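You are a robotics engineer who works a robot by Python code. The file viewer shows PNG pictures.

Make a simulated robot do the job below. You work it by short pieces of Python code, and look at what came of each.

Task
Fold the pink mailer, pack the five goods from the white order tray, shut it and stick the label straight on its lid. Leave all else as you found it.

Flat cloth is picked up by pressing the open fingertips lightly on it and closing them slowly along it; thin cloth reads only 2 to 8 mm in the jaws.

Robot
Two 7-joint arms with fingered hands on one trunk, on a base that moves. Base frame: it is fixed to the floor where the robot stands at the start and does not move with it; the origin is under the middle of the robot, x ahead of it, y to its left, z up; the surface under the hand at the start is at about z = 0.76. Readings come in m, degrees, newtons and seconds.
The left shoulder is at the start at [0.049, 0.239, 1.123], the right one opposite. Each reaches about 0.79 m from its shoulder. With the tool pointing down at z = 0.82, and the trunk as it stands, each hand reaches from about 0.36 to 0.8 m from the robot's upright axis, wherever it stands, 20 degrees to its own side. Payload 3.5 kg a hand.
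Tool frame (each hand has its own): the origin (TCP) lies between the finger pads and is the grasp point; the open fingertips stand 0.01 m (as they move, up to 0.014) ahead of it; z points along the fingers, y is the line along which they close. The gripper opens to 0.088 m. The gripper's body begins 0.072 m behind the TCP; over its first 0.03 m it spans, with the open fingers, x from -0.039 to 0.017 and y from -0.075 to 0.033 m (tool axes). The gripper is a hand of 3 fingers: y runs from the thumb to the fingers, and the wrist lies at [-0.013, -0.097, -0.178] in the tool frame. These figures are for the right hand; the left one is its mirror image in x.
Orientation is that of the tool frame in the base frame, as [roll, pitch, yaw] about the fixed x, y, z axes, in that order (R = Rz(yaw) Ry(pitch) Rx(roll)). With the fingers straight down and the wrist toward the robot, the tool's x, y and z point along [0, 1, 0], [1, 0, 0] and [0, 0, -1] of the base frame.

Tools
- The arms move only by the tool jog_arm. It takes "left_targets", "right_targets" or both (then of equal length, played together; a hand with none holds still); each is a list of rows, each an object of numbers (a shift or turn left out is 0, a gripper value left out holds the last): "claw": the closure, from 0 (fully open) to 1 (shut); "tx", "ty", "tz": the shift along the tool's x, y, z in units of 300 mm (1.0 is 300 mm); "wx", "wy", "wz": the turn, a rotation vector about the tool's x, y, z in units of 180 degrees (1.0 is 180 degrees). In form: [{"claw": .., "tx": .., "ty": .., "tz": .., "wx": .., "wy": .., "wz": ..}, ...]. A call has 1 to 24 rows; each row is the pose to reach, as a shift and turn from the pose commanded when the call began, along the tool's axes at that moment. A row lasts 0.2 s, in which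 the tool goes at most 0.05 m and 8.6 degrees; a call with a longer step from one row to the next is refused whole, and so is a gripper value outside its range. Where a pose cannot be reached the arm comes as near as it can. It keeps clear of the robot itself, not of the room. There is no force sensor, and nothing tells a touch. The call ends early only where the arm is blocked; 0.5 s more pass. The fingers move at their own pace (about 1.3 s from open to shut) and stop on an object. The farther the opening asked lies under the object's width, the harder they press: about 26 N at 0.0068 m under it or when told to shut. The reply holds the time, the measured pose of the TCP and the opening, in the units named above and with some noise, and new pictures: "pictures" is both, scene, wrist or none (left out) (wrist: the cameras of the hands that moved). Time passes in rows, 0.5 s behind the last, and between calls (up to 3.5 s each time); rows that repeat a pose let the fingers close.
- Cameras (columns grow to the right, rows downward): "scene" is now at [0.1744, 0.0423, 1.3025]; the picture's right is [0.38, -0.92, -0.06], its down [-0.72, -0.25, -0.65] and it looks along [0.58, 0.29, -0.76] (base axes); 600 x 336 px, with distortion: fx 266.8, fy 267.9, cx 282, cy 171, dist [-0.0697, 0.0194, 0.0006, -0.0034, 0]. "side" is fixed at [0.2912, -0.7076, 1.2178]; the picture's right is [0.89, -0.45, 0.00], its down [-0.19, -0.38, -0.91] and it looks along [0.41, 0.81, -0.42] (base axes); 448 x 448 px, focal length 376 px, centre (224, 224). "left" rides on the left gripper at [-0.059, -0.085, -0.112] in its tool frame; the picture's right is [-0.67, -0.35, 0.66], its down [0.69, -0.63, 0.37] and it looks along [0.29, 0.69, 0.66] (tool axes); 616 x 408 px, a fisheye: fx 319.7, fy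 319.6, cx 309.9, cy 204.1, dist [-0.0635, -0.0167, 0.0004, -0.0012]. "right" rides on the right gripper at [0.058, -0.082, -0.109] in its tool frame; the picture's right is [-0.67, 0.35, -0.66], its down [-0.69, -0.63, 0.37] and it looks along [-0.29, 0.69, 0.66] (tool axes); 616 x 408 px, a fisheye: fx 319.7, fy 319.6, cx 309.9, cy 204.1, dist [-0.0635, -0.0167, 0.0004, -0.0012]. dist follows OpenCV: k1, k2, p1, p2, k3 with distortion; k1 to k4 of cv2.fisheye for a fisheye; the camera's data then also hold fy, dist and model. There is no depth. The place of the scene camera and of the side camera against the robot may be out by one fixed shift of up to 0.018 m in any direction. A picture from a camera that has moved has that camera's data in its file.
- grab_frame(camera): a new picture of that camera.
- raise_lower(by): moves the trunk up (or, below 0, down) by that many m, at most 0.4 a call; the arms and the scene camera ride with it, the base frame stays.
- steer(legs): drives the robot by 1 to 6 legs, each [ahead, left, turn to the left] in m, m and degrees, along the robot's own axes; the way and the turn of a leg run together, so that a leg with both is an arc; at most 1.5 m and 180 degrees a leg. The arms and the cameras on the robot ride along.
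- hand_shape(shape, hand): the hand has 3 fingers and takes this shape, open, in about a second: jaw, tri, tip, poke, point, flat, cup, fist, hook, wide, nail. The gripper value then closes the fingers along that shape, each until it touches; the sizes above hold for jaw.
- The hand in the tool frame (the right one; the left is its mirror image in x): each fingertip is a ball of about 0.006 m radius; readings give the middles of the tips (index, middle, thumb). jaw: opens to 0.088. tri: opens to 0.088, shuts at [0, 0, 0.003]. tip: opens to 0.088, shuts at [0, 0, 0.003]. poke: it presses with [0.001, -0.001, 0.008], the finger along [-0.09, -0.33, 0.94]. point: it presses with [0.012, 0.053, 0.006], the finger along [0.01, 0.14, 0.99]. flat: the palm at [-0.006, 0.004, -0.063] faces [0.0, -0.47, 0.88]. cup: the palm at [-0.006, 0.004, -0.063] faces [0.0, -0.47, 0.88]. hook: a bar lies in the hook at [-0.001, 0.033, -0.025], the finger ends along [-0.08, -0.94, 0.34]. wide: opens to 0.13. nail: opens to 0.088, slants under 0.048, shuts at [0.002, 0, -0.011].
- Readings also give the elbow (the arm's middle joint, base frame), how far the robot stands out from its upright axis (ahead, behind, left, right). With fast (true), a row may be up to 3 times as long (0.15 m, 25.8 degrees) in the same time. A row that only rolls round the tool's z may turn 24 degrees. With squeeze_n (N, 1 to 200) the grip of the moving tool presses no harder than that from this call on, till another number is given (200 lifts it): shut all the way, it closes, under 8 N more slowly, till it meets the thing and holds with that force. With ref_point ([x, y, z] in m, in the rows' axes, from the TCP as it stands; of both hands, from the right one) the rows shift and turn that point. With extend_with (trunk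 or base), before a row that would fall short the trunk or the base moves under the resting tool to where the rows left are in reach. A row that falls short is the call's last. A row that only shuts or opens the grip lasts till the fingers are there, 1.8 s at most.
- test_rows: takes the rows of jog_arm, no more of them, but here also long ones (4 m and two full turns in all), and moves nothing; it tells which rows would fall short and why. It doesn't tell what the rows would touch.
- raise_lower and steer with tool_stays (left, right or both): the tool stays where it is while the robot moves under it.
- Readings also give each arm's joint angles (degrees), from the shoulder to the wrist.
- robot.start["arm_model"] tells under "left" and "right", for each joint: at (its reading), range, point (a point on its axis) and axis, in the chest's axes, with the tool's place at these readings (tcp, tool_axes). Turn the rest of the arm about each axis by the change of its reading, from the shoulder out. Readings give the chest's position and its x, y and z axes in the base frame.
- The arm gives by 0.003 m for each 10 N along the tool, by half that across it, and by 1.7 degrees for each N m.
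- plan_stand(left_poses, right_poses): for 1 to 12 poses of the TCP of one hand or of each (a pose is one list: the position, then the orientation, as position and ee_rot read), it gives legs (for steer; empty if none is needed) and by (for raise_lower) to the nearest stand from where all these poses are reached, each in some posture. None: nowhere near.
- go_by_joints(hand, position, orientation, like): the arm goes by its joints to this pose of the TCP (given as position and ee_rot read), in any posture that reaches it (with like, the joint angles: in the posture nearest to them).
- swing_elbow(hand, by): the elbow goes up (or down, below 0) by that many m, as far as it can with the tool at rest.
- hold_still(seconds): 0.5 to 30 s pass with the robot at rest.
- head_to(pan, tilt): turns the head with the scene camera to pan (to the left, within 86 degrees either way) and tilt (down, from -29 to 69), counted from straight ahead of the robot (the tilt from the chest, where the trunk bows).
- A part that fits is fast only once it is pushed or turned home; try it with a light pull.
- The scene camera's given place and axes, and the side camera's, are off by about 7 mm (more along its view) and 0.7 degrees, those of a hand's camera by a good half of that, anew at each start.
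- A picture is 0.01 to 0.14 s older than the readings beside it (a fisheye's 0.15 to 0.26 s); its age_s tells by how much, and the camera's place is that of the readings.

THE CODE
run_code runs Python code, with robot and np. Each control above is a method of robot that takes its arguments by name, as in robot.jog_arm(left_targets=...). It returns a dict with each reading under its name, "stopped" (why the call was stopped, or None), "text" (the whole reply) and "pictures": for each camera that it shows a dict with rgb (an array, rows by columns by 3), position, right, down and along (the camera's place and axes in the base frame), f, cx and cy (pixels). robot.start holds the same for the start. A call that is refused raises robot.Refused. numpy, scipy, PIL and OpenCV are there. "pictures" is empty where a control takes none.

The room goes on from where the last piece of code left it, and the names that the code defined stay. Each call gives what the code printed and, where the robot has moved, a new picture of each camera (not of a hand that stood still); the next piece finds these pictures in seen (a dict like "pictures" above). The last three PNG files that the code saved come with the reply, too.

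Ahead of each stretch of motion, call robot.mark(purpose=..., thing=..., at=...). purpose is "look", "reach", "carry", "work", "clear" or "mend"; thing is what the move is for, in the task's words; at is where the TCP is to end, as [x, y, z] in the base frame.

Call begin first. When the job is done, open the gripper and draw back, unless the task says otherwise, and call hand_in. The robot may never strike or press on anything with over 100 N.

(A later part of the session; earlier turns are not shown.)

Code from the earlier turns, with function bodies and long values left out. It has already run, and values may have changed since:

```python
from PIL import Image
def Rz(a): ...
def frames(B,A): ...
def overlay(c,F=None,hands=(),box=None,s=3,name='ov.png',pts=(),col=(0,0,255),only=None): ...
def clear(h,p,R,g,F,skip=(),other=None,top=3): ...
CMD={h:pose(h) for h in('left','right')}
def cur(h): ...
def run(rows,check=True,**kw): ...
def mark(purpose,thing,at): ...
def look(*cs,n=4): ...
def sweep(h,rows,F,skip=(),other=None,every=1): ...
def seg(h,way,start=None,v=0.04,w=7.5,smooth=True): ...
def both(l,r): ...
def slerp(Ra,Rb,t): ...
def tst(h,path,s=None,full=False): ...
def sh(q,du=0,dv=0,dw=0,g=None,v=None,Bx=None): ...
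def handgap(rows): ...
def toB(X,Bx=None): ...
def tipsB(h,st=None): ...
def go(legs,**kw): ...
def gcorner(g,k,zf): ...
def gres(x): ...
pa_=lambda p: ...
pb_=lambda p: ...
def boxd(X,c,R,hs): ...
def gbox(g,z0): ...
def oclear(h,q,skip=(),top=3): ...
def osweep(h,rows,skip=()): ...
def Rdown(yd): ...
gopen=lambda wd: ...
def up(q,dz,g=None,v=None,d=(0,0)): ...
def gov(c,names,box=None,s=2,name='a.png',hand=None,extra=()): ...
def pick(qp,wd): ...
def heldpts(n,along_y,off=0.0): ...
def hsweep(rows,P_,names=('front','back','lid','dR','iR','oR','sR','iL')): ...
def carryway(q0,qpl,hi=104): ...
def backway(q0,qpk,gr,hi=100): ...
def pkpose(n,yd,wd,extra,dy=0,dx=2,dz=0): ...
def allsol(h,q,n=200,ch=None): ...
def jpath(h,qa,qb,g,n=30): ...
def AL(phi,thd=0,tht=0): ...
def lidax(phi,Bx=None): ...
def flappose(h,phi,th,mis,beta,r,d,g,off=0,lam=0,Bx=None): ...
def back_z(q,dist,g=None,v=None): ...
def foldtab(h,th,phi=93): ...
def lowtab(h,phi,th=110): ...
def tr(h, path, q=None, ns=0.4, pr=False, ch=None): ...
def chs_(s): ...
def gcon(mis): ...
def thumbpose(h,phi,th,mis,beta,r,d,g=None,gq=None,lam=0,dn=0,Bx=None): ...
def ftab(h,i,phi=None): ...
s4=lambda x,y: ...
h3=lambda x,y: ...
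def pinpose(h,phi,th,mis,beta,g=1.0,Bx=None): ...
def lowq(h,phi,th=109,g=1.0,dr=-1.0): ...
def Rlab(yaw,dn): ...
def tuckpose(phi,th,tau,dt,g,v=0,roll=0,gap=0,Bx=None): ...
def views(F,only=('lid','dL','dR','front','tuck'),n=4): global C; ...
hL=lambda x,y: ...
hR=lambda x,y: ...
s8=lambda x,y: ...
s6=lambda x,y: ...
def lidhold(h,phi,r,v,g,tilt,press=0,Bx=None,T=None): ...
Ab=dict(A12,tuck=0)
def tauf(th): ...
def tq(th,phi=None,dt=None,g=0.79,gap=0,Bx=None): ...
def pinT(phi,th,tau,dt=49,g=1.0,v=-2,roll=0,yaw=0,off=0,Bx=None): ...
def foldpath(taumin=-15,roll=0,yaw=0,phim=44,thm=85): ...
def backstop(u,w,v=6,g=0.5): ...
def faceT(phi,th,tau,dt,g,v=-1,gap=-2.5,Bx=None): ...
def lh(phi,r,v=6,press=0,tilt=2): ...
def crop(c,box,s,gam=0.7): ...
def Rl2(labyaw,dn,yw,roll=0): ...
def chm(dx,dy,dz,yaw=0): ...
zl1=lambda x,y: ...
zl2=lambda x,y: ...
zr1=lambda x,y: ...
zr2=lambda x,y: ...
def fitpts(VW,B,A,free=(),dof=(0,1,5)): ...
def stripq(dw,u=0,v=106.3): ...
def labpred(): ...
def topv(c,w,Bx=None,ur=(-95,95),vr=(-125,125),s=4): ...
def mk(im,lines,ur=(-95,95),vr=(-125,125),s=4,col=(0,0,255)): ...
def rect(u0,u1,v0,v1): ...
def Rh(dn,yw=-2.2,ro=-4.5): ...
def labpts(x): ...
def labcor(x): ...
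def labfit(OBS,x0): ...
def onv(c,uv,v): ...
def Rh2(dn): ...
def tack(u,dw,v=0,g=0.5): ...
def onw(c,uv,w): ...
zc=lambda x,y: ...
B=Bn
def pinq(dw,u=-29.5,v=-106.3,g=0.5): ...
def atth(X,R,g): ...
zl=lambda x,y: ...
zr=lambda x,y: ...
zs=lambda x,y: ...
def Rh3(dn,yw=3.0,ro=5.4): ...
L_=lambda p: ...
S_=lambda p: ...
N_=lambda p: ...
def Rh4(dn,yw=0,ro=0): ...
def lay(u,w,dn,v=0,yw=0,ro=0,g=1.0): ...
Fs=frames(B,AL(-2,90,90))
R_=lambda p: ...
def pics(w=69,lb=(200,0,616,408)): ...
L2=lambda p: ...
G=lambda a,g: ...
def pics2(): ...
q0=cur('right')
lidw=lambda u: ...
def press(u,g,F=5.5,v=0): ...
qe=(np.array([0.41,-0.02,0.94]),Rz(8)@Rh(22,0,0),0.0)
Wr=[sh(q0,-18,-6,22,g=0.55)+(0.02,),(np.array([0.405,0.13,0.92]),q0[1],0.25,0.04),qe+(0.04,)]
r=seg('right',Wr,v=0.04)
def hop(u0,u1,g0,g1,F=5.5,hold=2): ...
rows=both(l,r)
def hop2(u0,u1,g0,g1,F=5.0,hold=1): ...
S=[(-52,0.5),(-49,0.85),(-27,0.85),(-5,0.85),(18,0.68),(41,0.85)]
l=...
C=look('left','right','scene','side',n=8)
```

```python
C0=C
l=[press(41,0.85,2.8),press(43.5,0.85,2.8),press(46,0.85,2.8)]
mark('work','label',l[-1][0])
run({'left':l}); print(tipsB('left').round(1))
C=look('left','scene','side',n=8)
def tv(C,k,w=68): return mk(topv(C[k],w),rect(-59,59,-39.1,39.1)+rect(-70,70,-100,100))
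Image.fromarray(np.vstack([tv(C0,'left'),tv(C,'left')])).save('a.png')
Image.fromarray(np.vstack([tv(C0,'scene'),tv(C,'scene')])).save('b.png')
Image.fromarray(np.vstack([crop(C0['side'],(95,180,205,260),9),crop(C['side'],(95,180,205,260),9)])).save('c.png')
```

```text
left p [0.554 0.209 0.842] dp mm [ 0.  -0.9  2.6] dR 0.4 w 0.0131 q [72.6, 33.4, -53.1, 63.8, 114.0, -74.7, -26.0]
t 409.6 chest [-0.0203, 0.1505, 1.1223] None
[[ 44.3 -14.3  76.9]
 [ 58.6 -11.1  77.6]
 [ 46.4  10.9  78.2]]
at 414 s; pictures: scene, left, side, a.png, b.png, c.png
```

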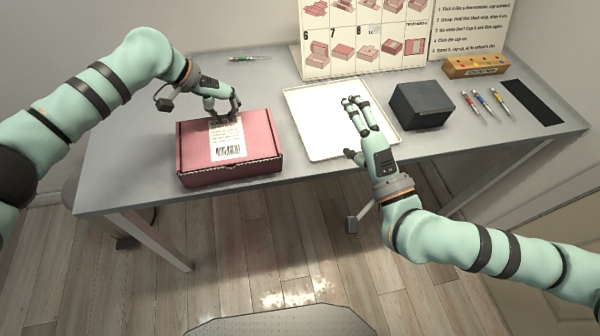

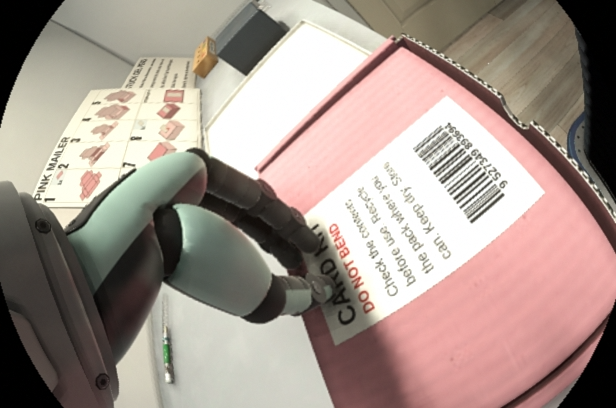

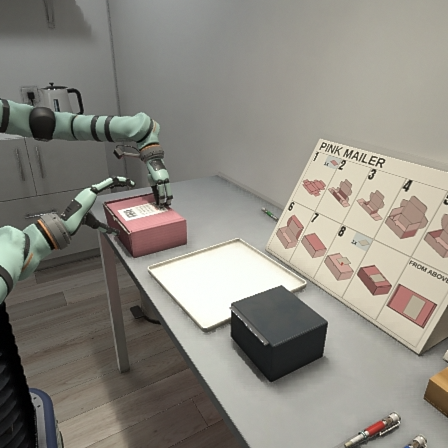

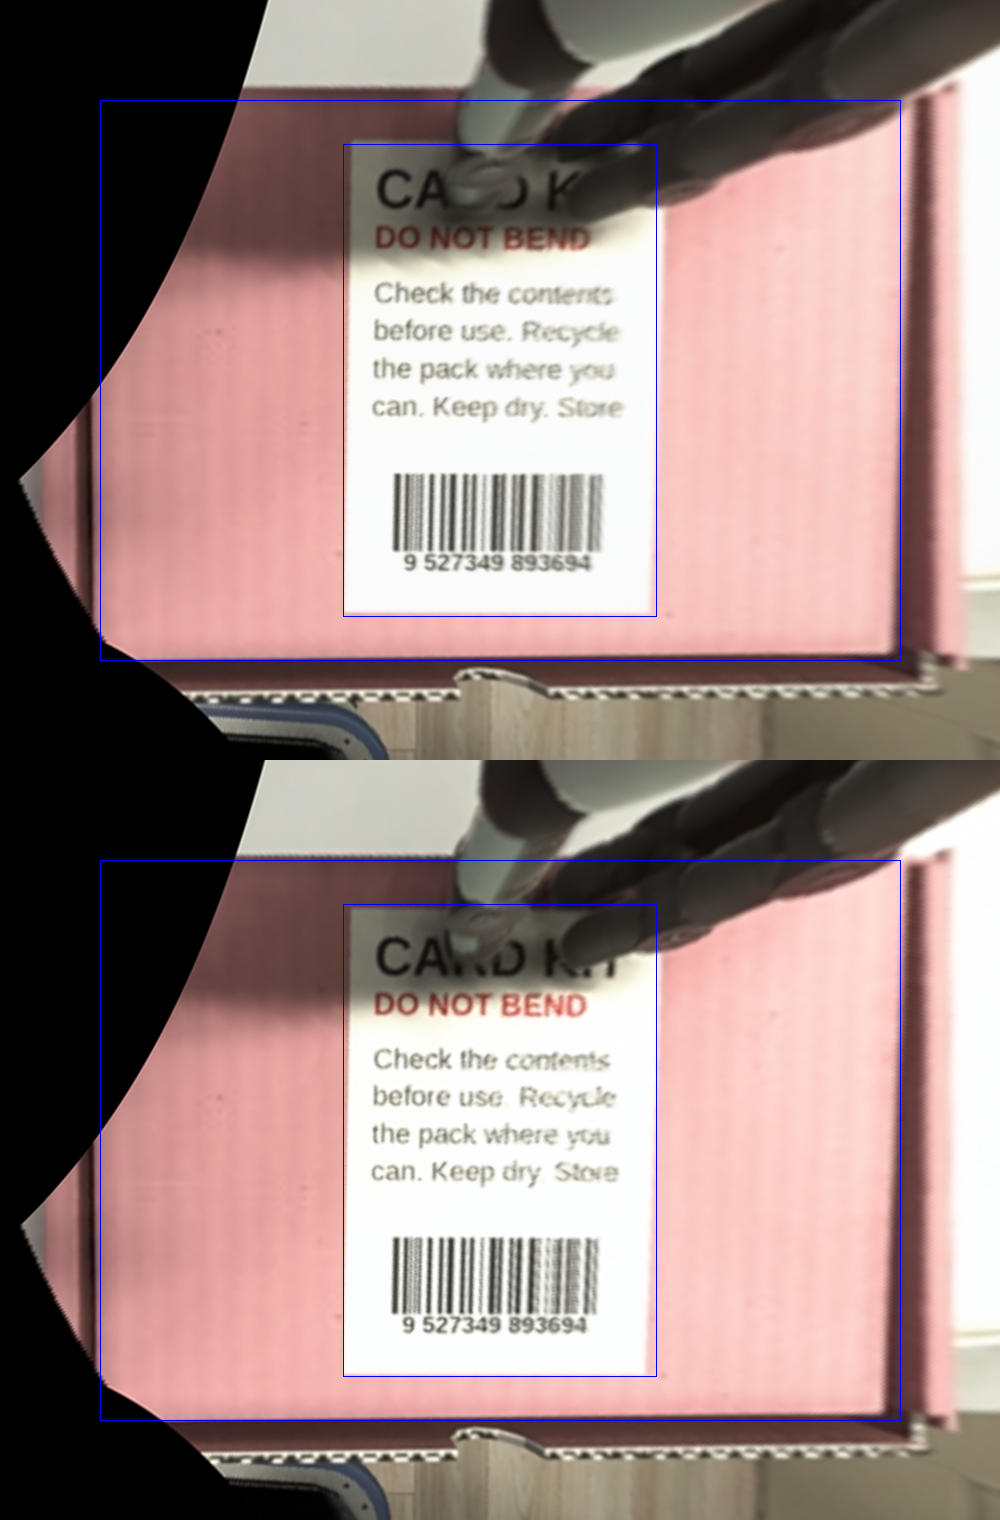

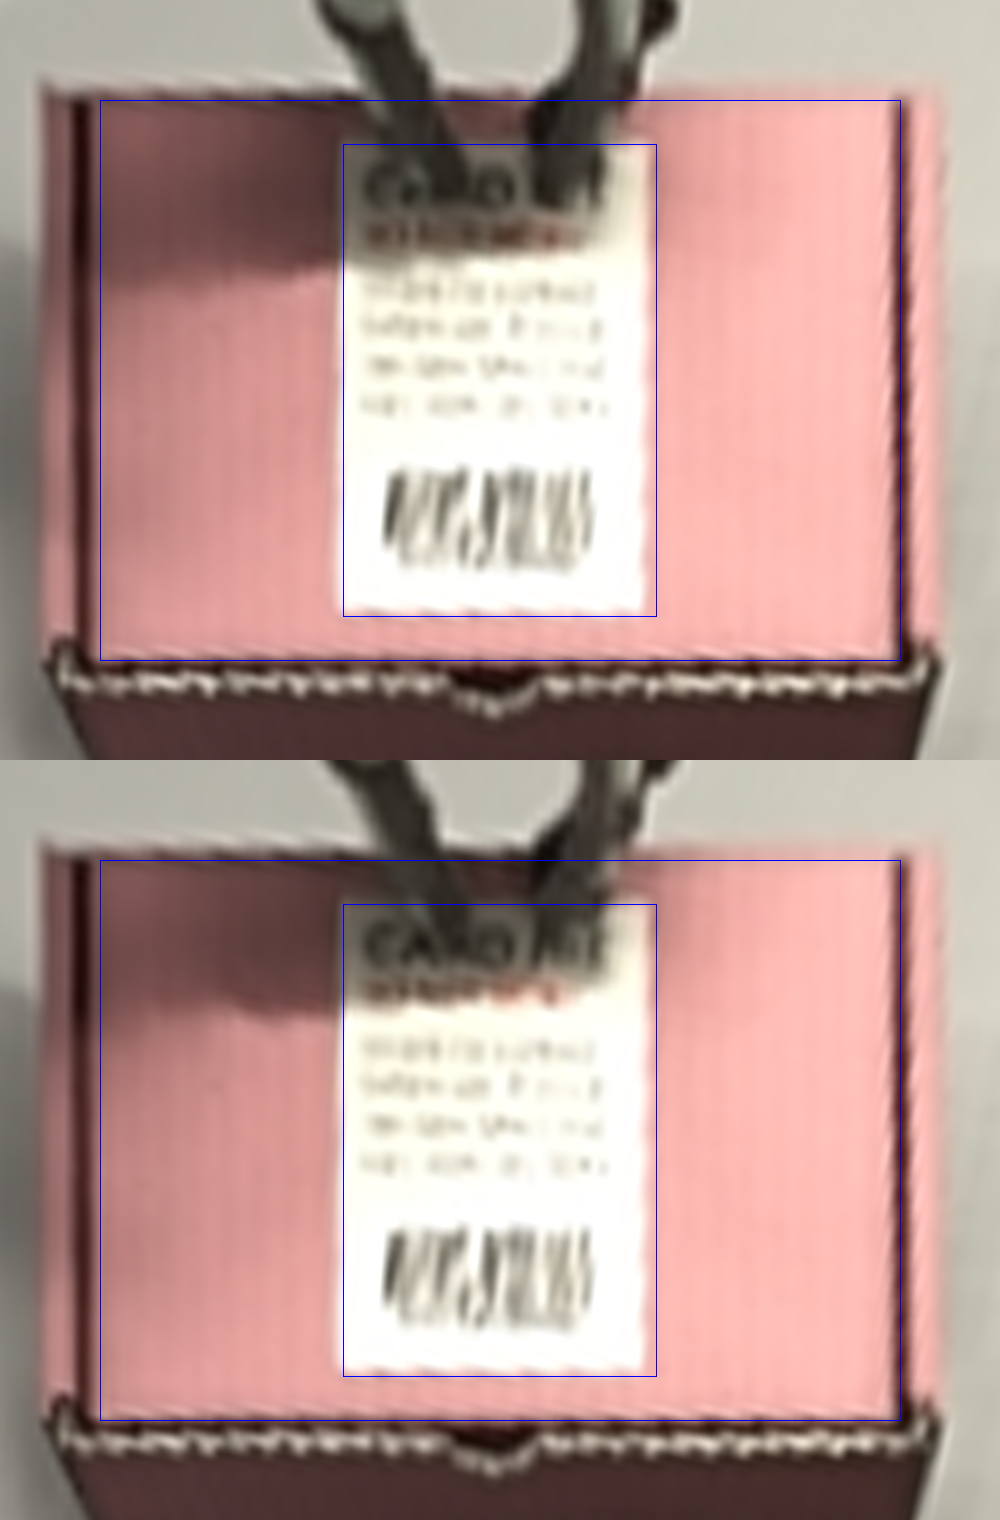

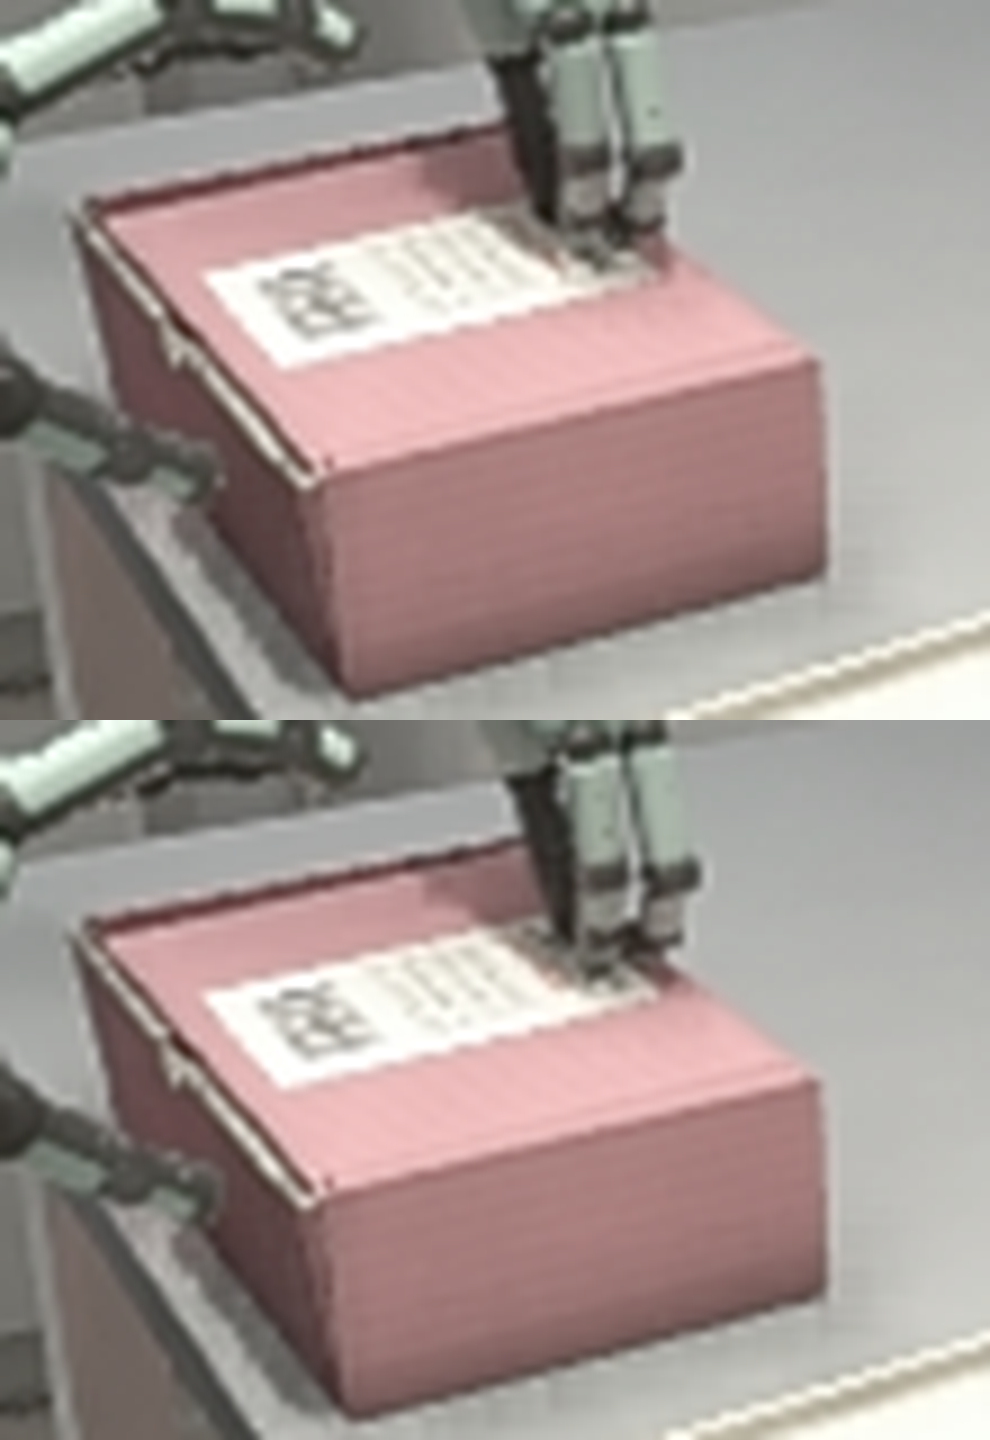

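```python
q0=cur('left')
Wl=[sh(q0,0,0,14)+(0.008,),sh(q0,-5,15,60,g=0.5)+(0.03,),(np.array([0.48,0.37,0.96]),Rz(8)@q0[1],0.0,0.04)]
l=seg('left',Wl,v=0.04)
print(len(l),tst('left',l),tr('left',[q0]+Wl),sweep('left',{'left':l},Fs),osweep('left',l))
mark('clear','mailer',l[-1][0])
run({'left':l})
C=look('left','right','scene','side',n=8)
Image.fromarray(np.vstack([tv(C,'left'),tv(C,'scene')])).save('a.png')
Image.fromarray(crop(C['scene'],(60,0,600,240),3,0.9)).save('b.png')
Image.fromarray(crop(C['side'],(90,180,205,265),10,0.8)).save('c.png')
```

```text
9 OK (array([ 64.,  68., -41.,  96., 128., -82., -12.]), np.float64(0.0), 36, array([0.22, 0.62, 1.09])) [((4.2, 'lid', 'mid'), 0), ((13.8, 'lid', 'mid'), 1), ((34.7, 'lid', 'mid'), 2)] [((163.1, 'rimL', 'mid'), 0), ((168.2, 'rimL', 'mid'), 1), ((179.0, 'rimL', 'mid'), 2)]
left p [0.48  0.37  0.958] dp mm [ 0.2  0.4 -1.9] dR 0.4 w 0.0814 q [65.9, 70.1, -44.7, 97.5, 128.5, -79.1, -12.9]
t 418.3 chest [-0.0219, 0.1528, 1.1211] None
at 424 s; pictures: scene, left, side, a.png, b.png, c.png
```

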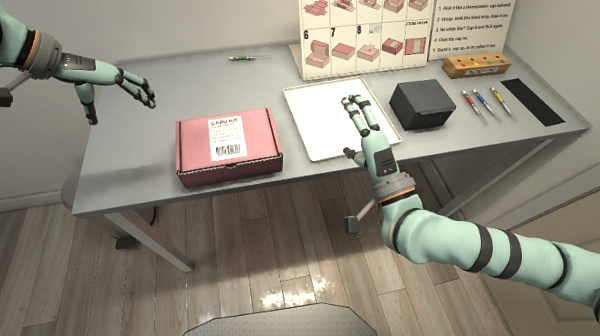

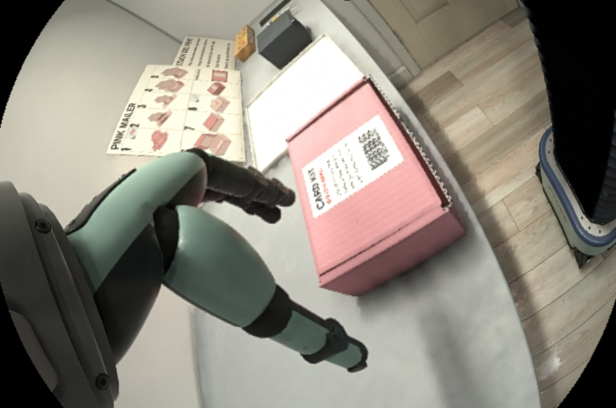

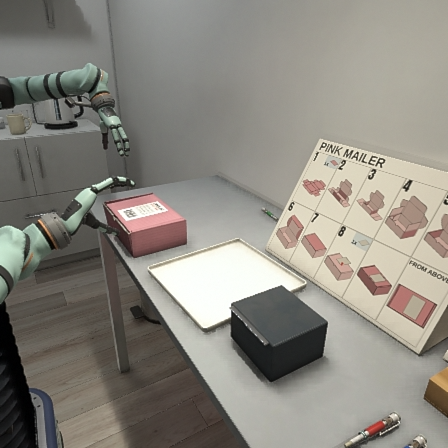

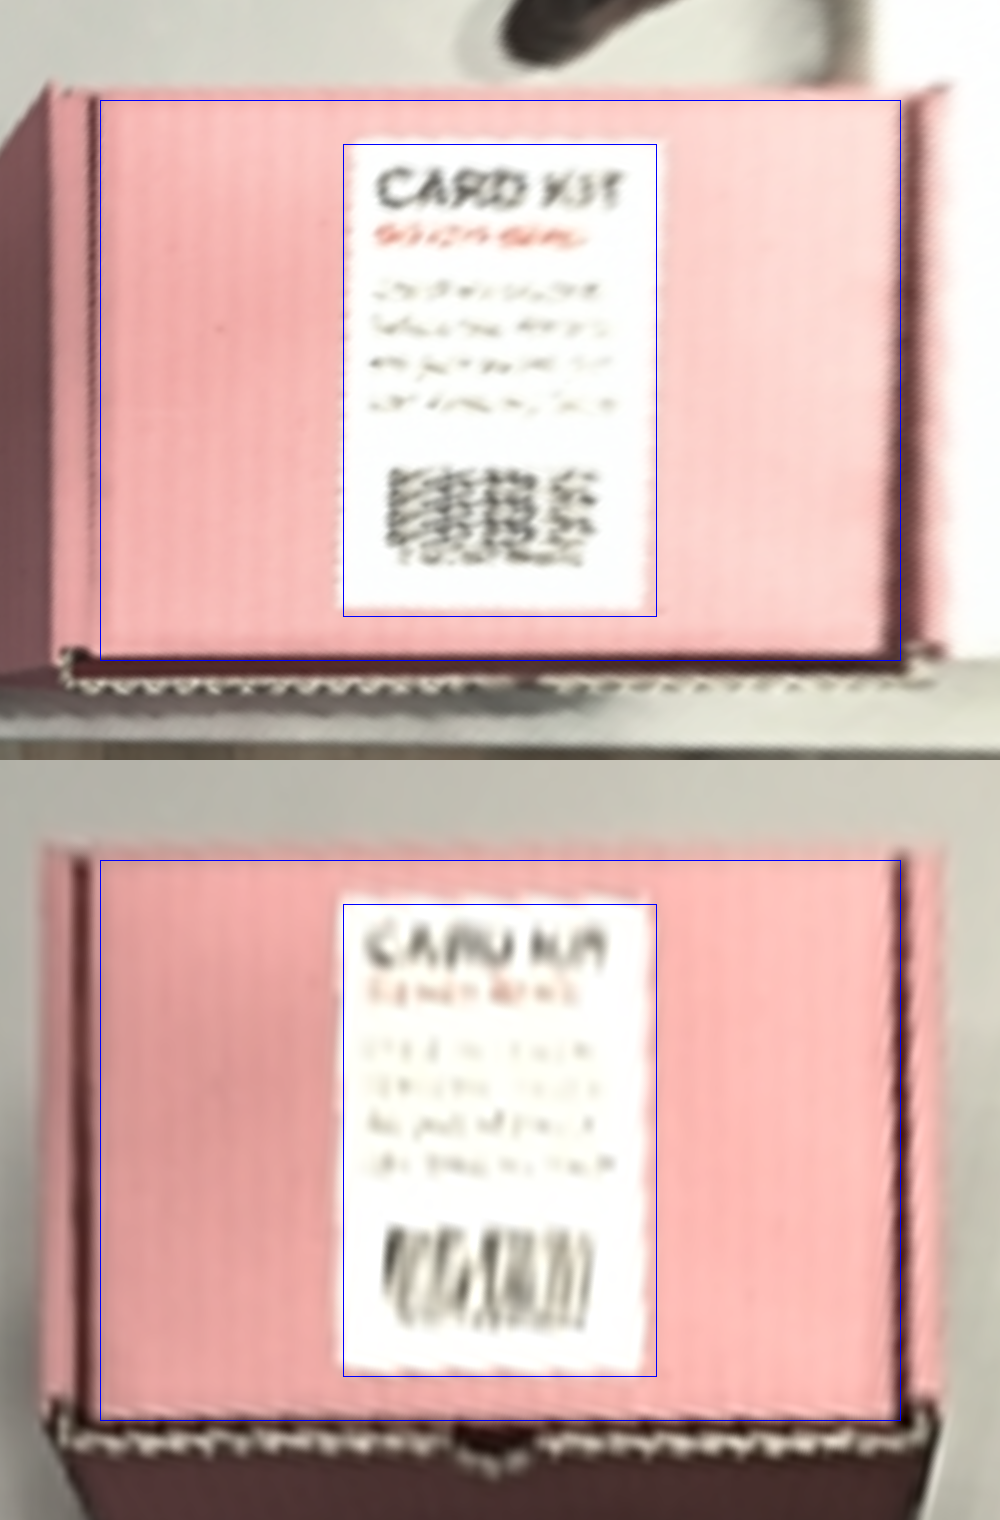

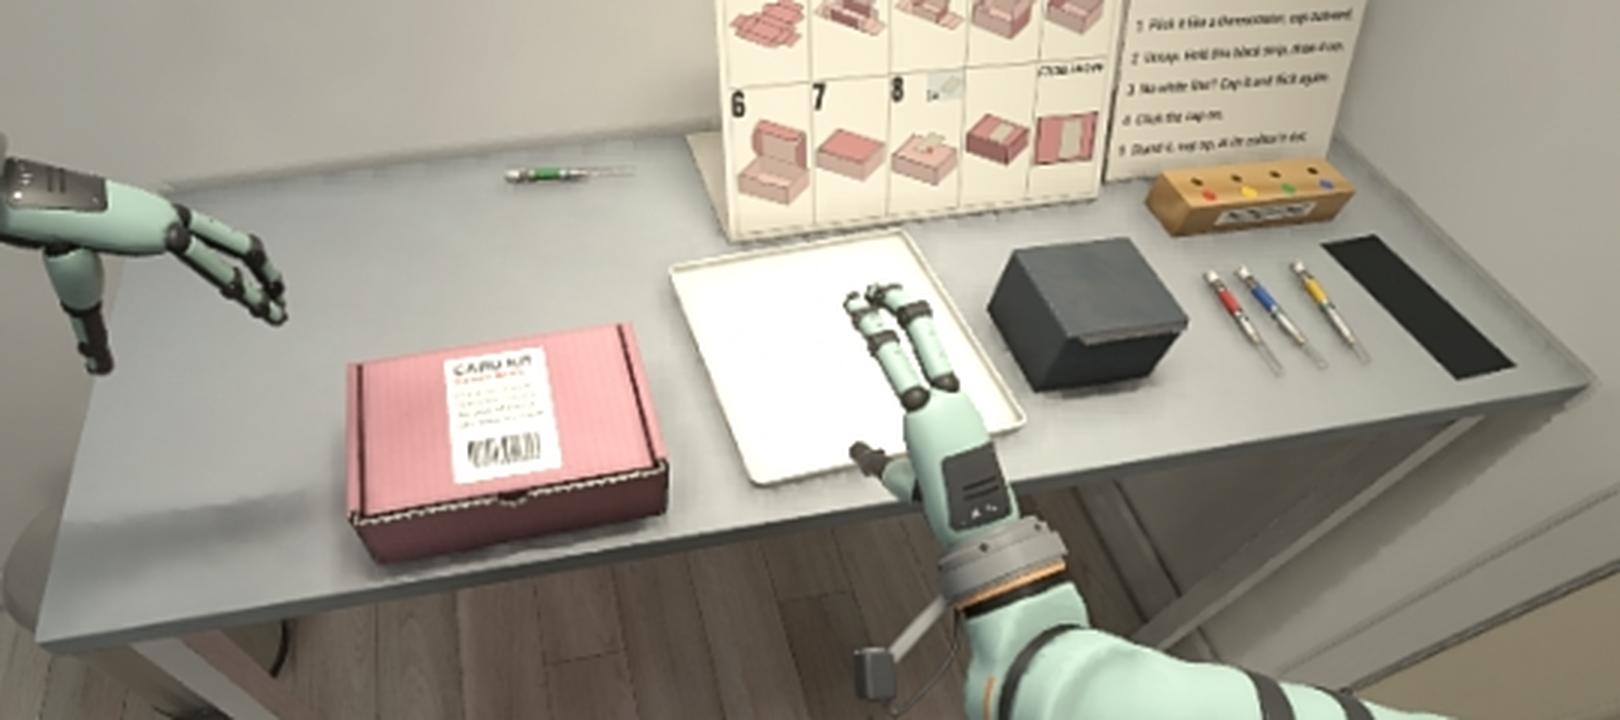

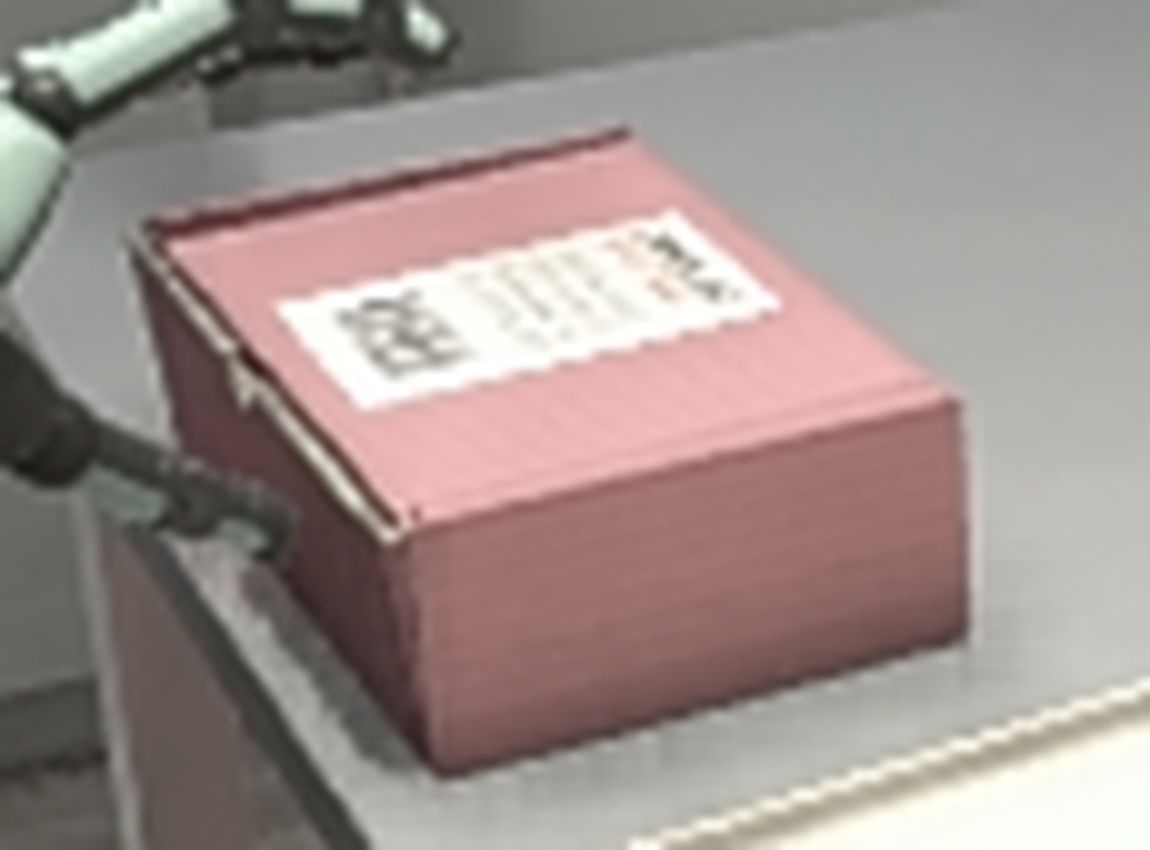

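```python
s0=np.asarray(robot.start['pictures']['side']['rgb']).astype(np.uint8); s1=np.asarray(C['side']['rgb']).astype(np.uint8)
Image.fromarray(np.hstack([s0,s1])).resize((1792,896),Image.LANCZOS).save('a.png')
print(Ab)
Fs=frames(B,AL(-2,90,90))
a=overlay(C['left'],Fs,(),(270,60,490,310),5,None,only=('front','lid','oL','oR','back'))
Image.fromarray(a).save('b.png')
Image.fromarray(np.hstack([crop(C['left'],(350,160,480,310),6,0.7),crop(C['right'],(0,200,130,350),6,0.7)])).save('c.png')
```

```text
{'back': 92.5, 'lid': np.float64(53.08356213317437), 'ebL': 90, 'ebR': 90, 'oL': 90, 'front': 86.0, 'efL': 90, 'efR': 90, 'sL': 90, 'iL': 90, 'oR': 90, 'sR': 90, 'iR': 90, 'dL': 90, 'dR': 90, 'tuck': 0}
at 424 s; pictures: a.png, b.png, c.png
```

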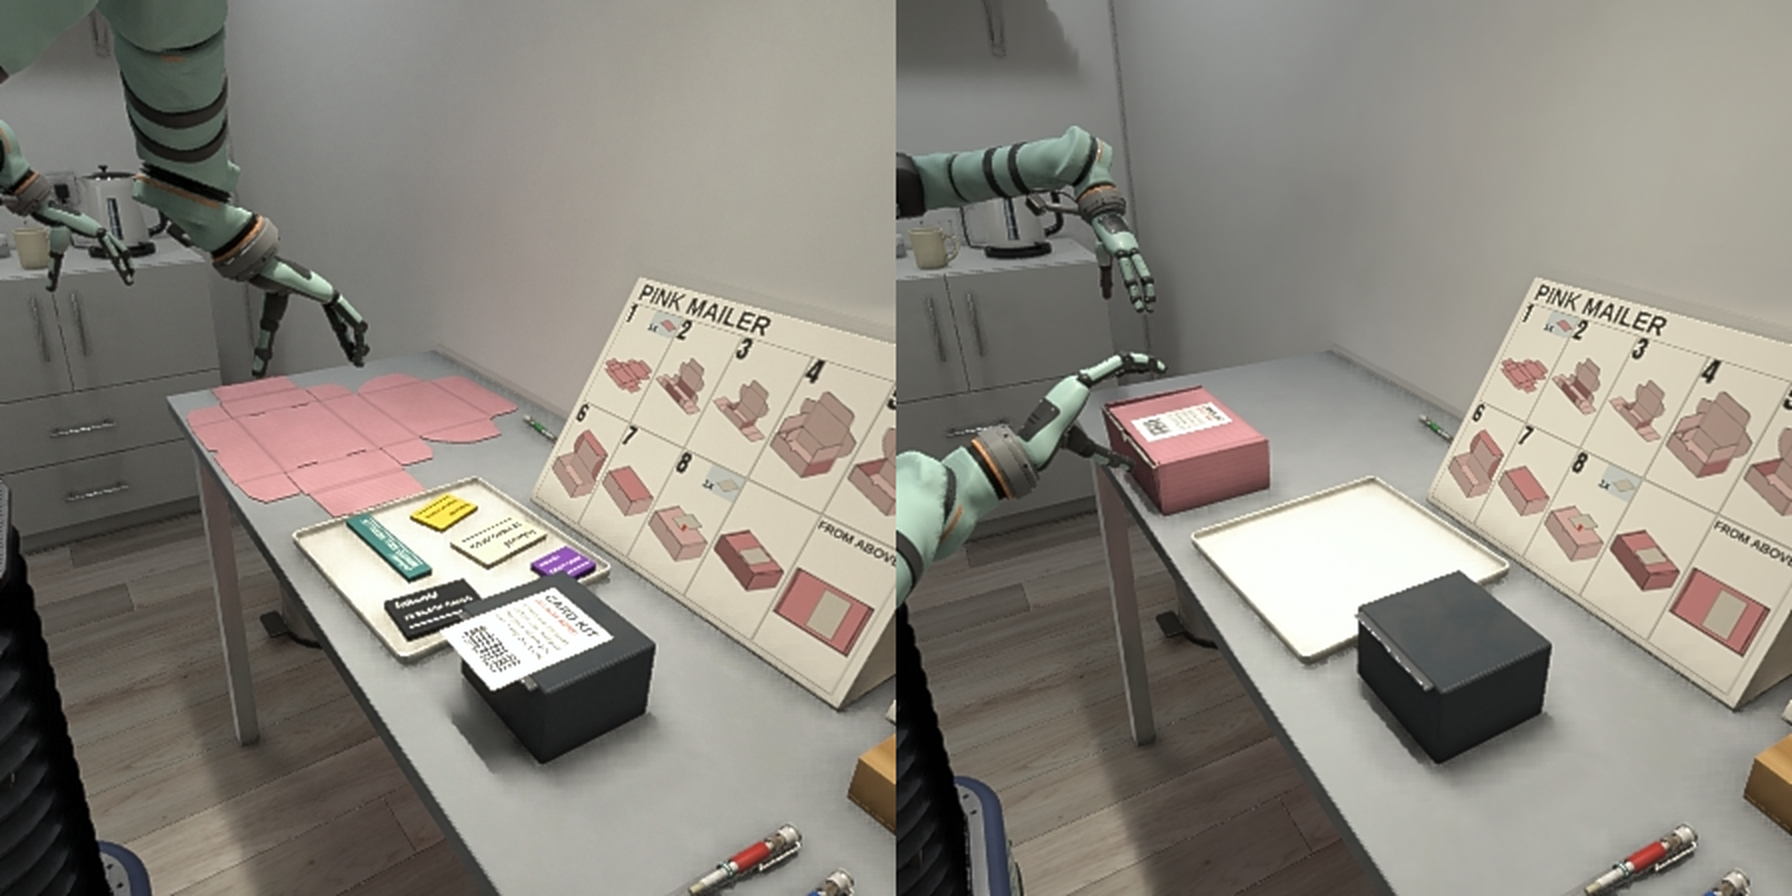

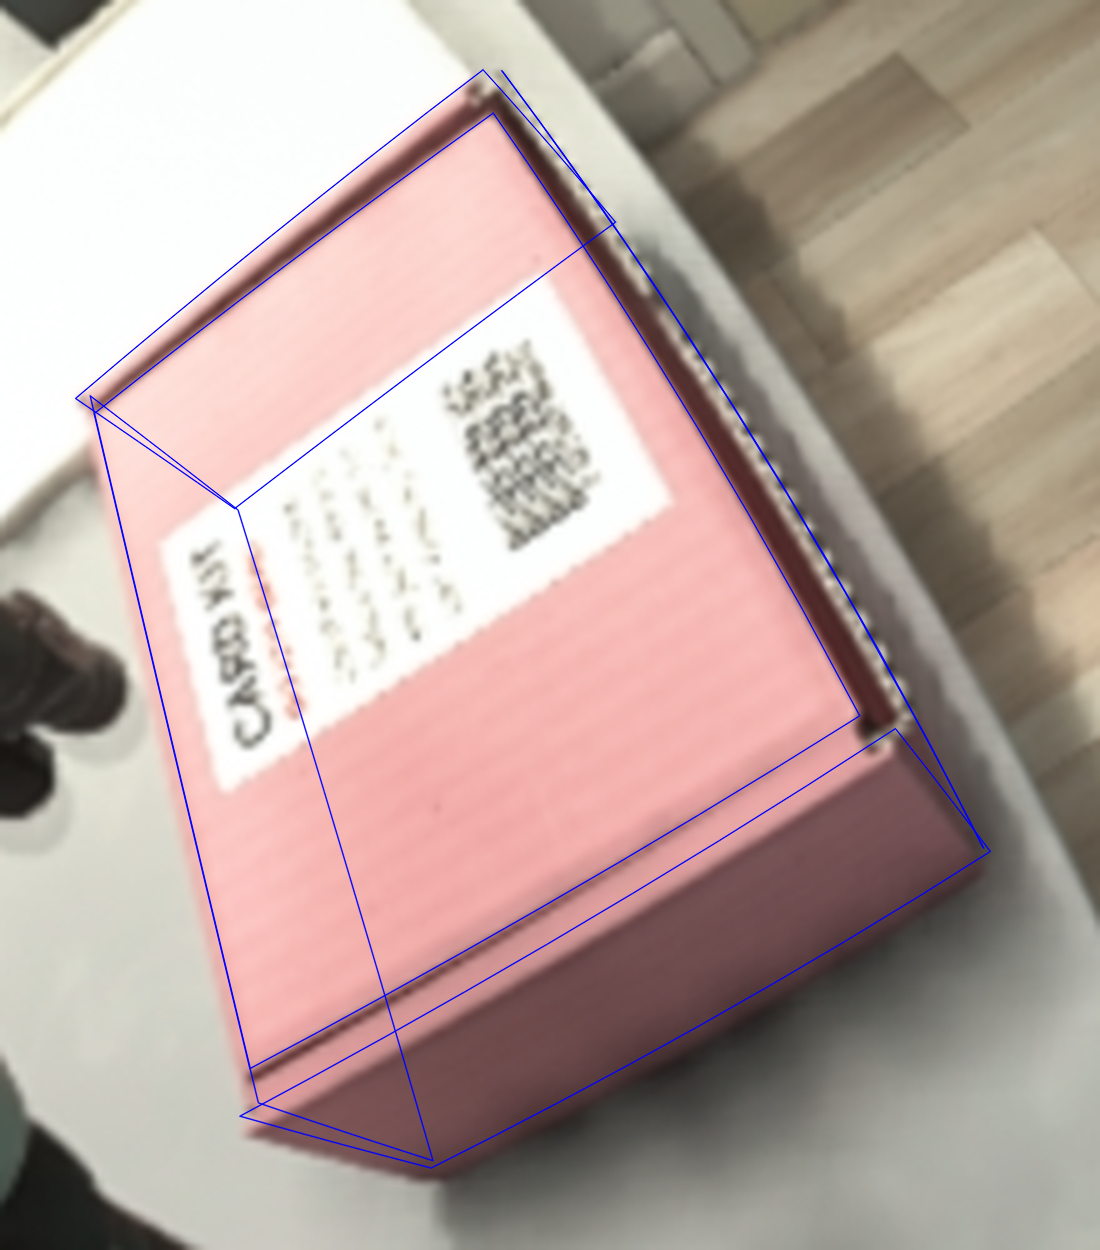

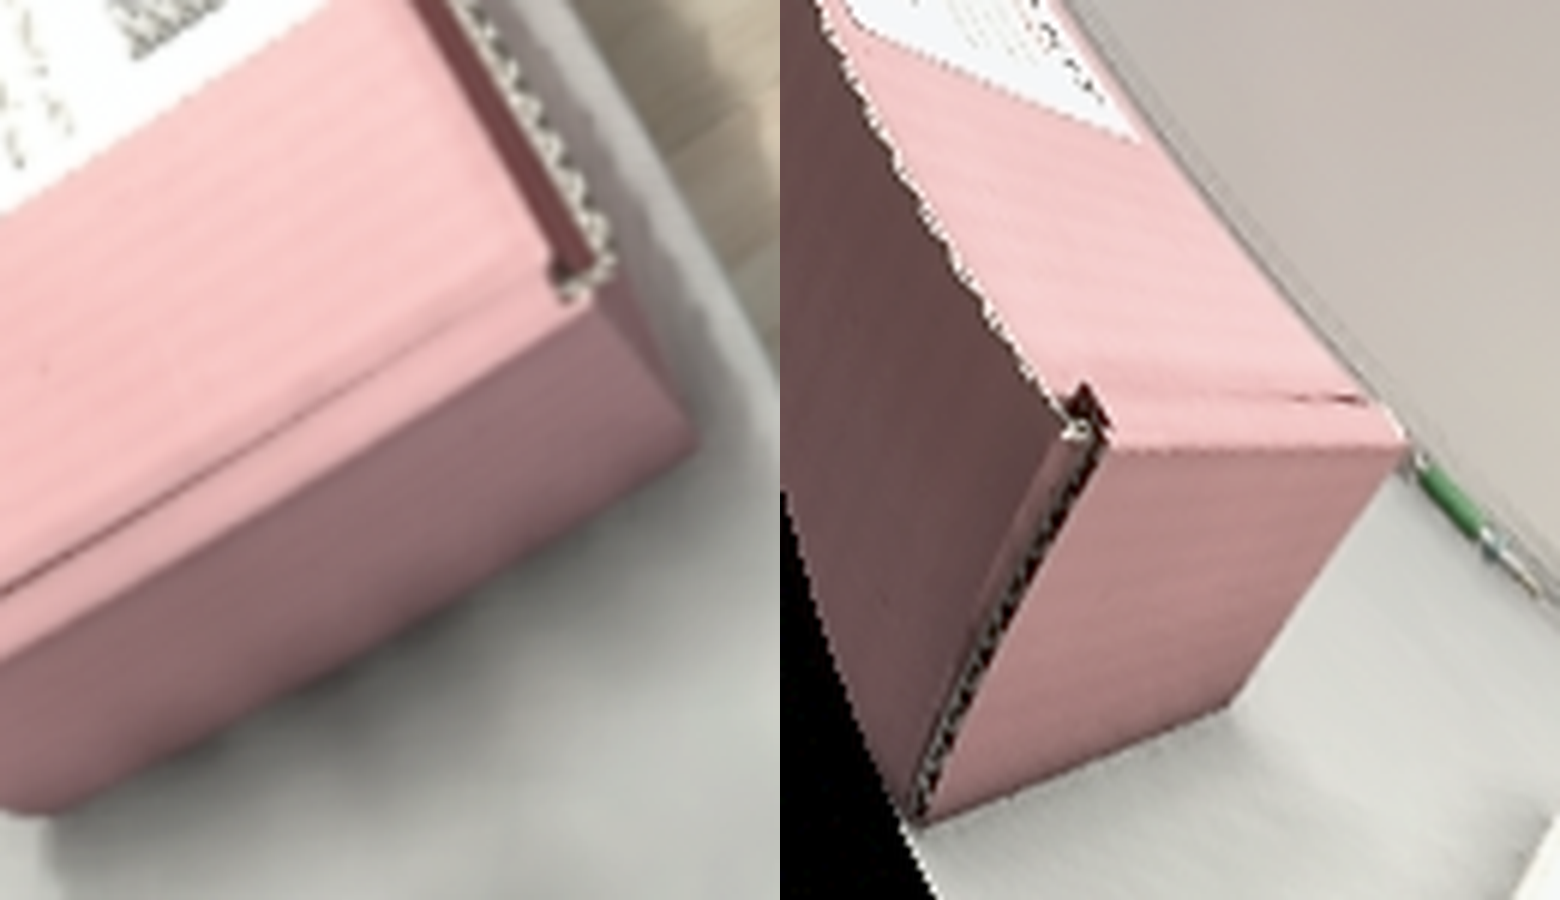

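Request:
hand_in()

```text
Handed in.
```

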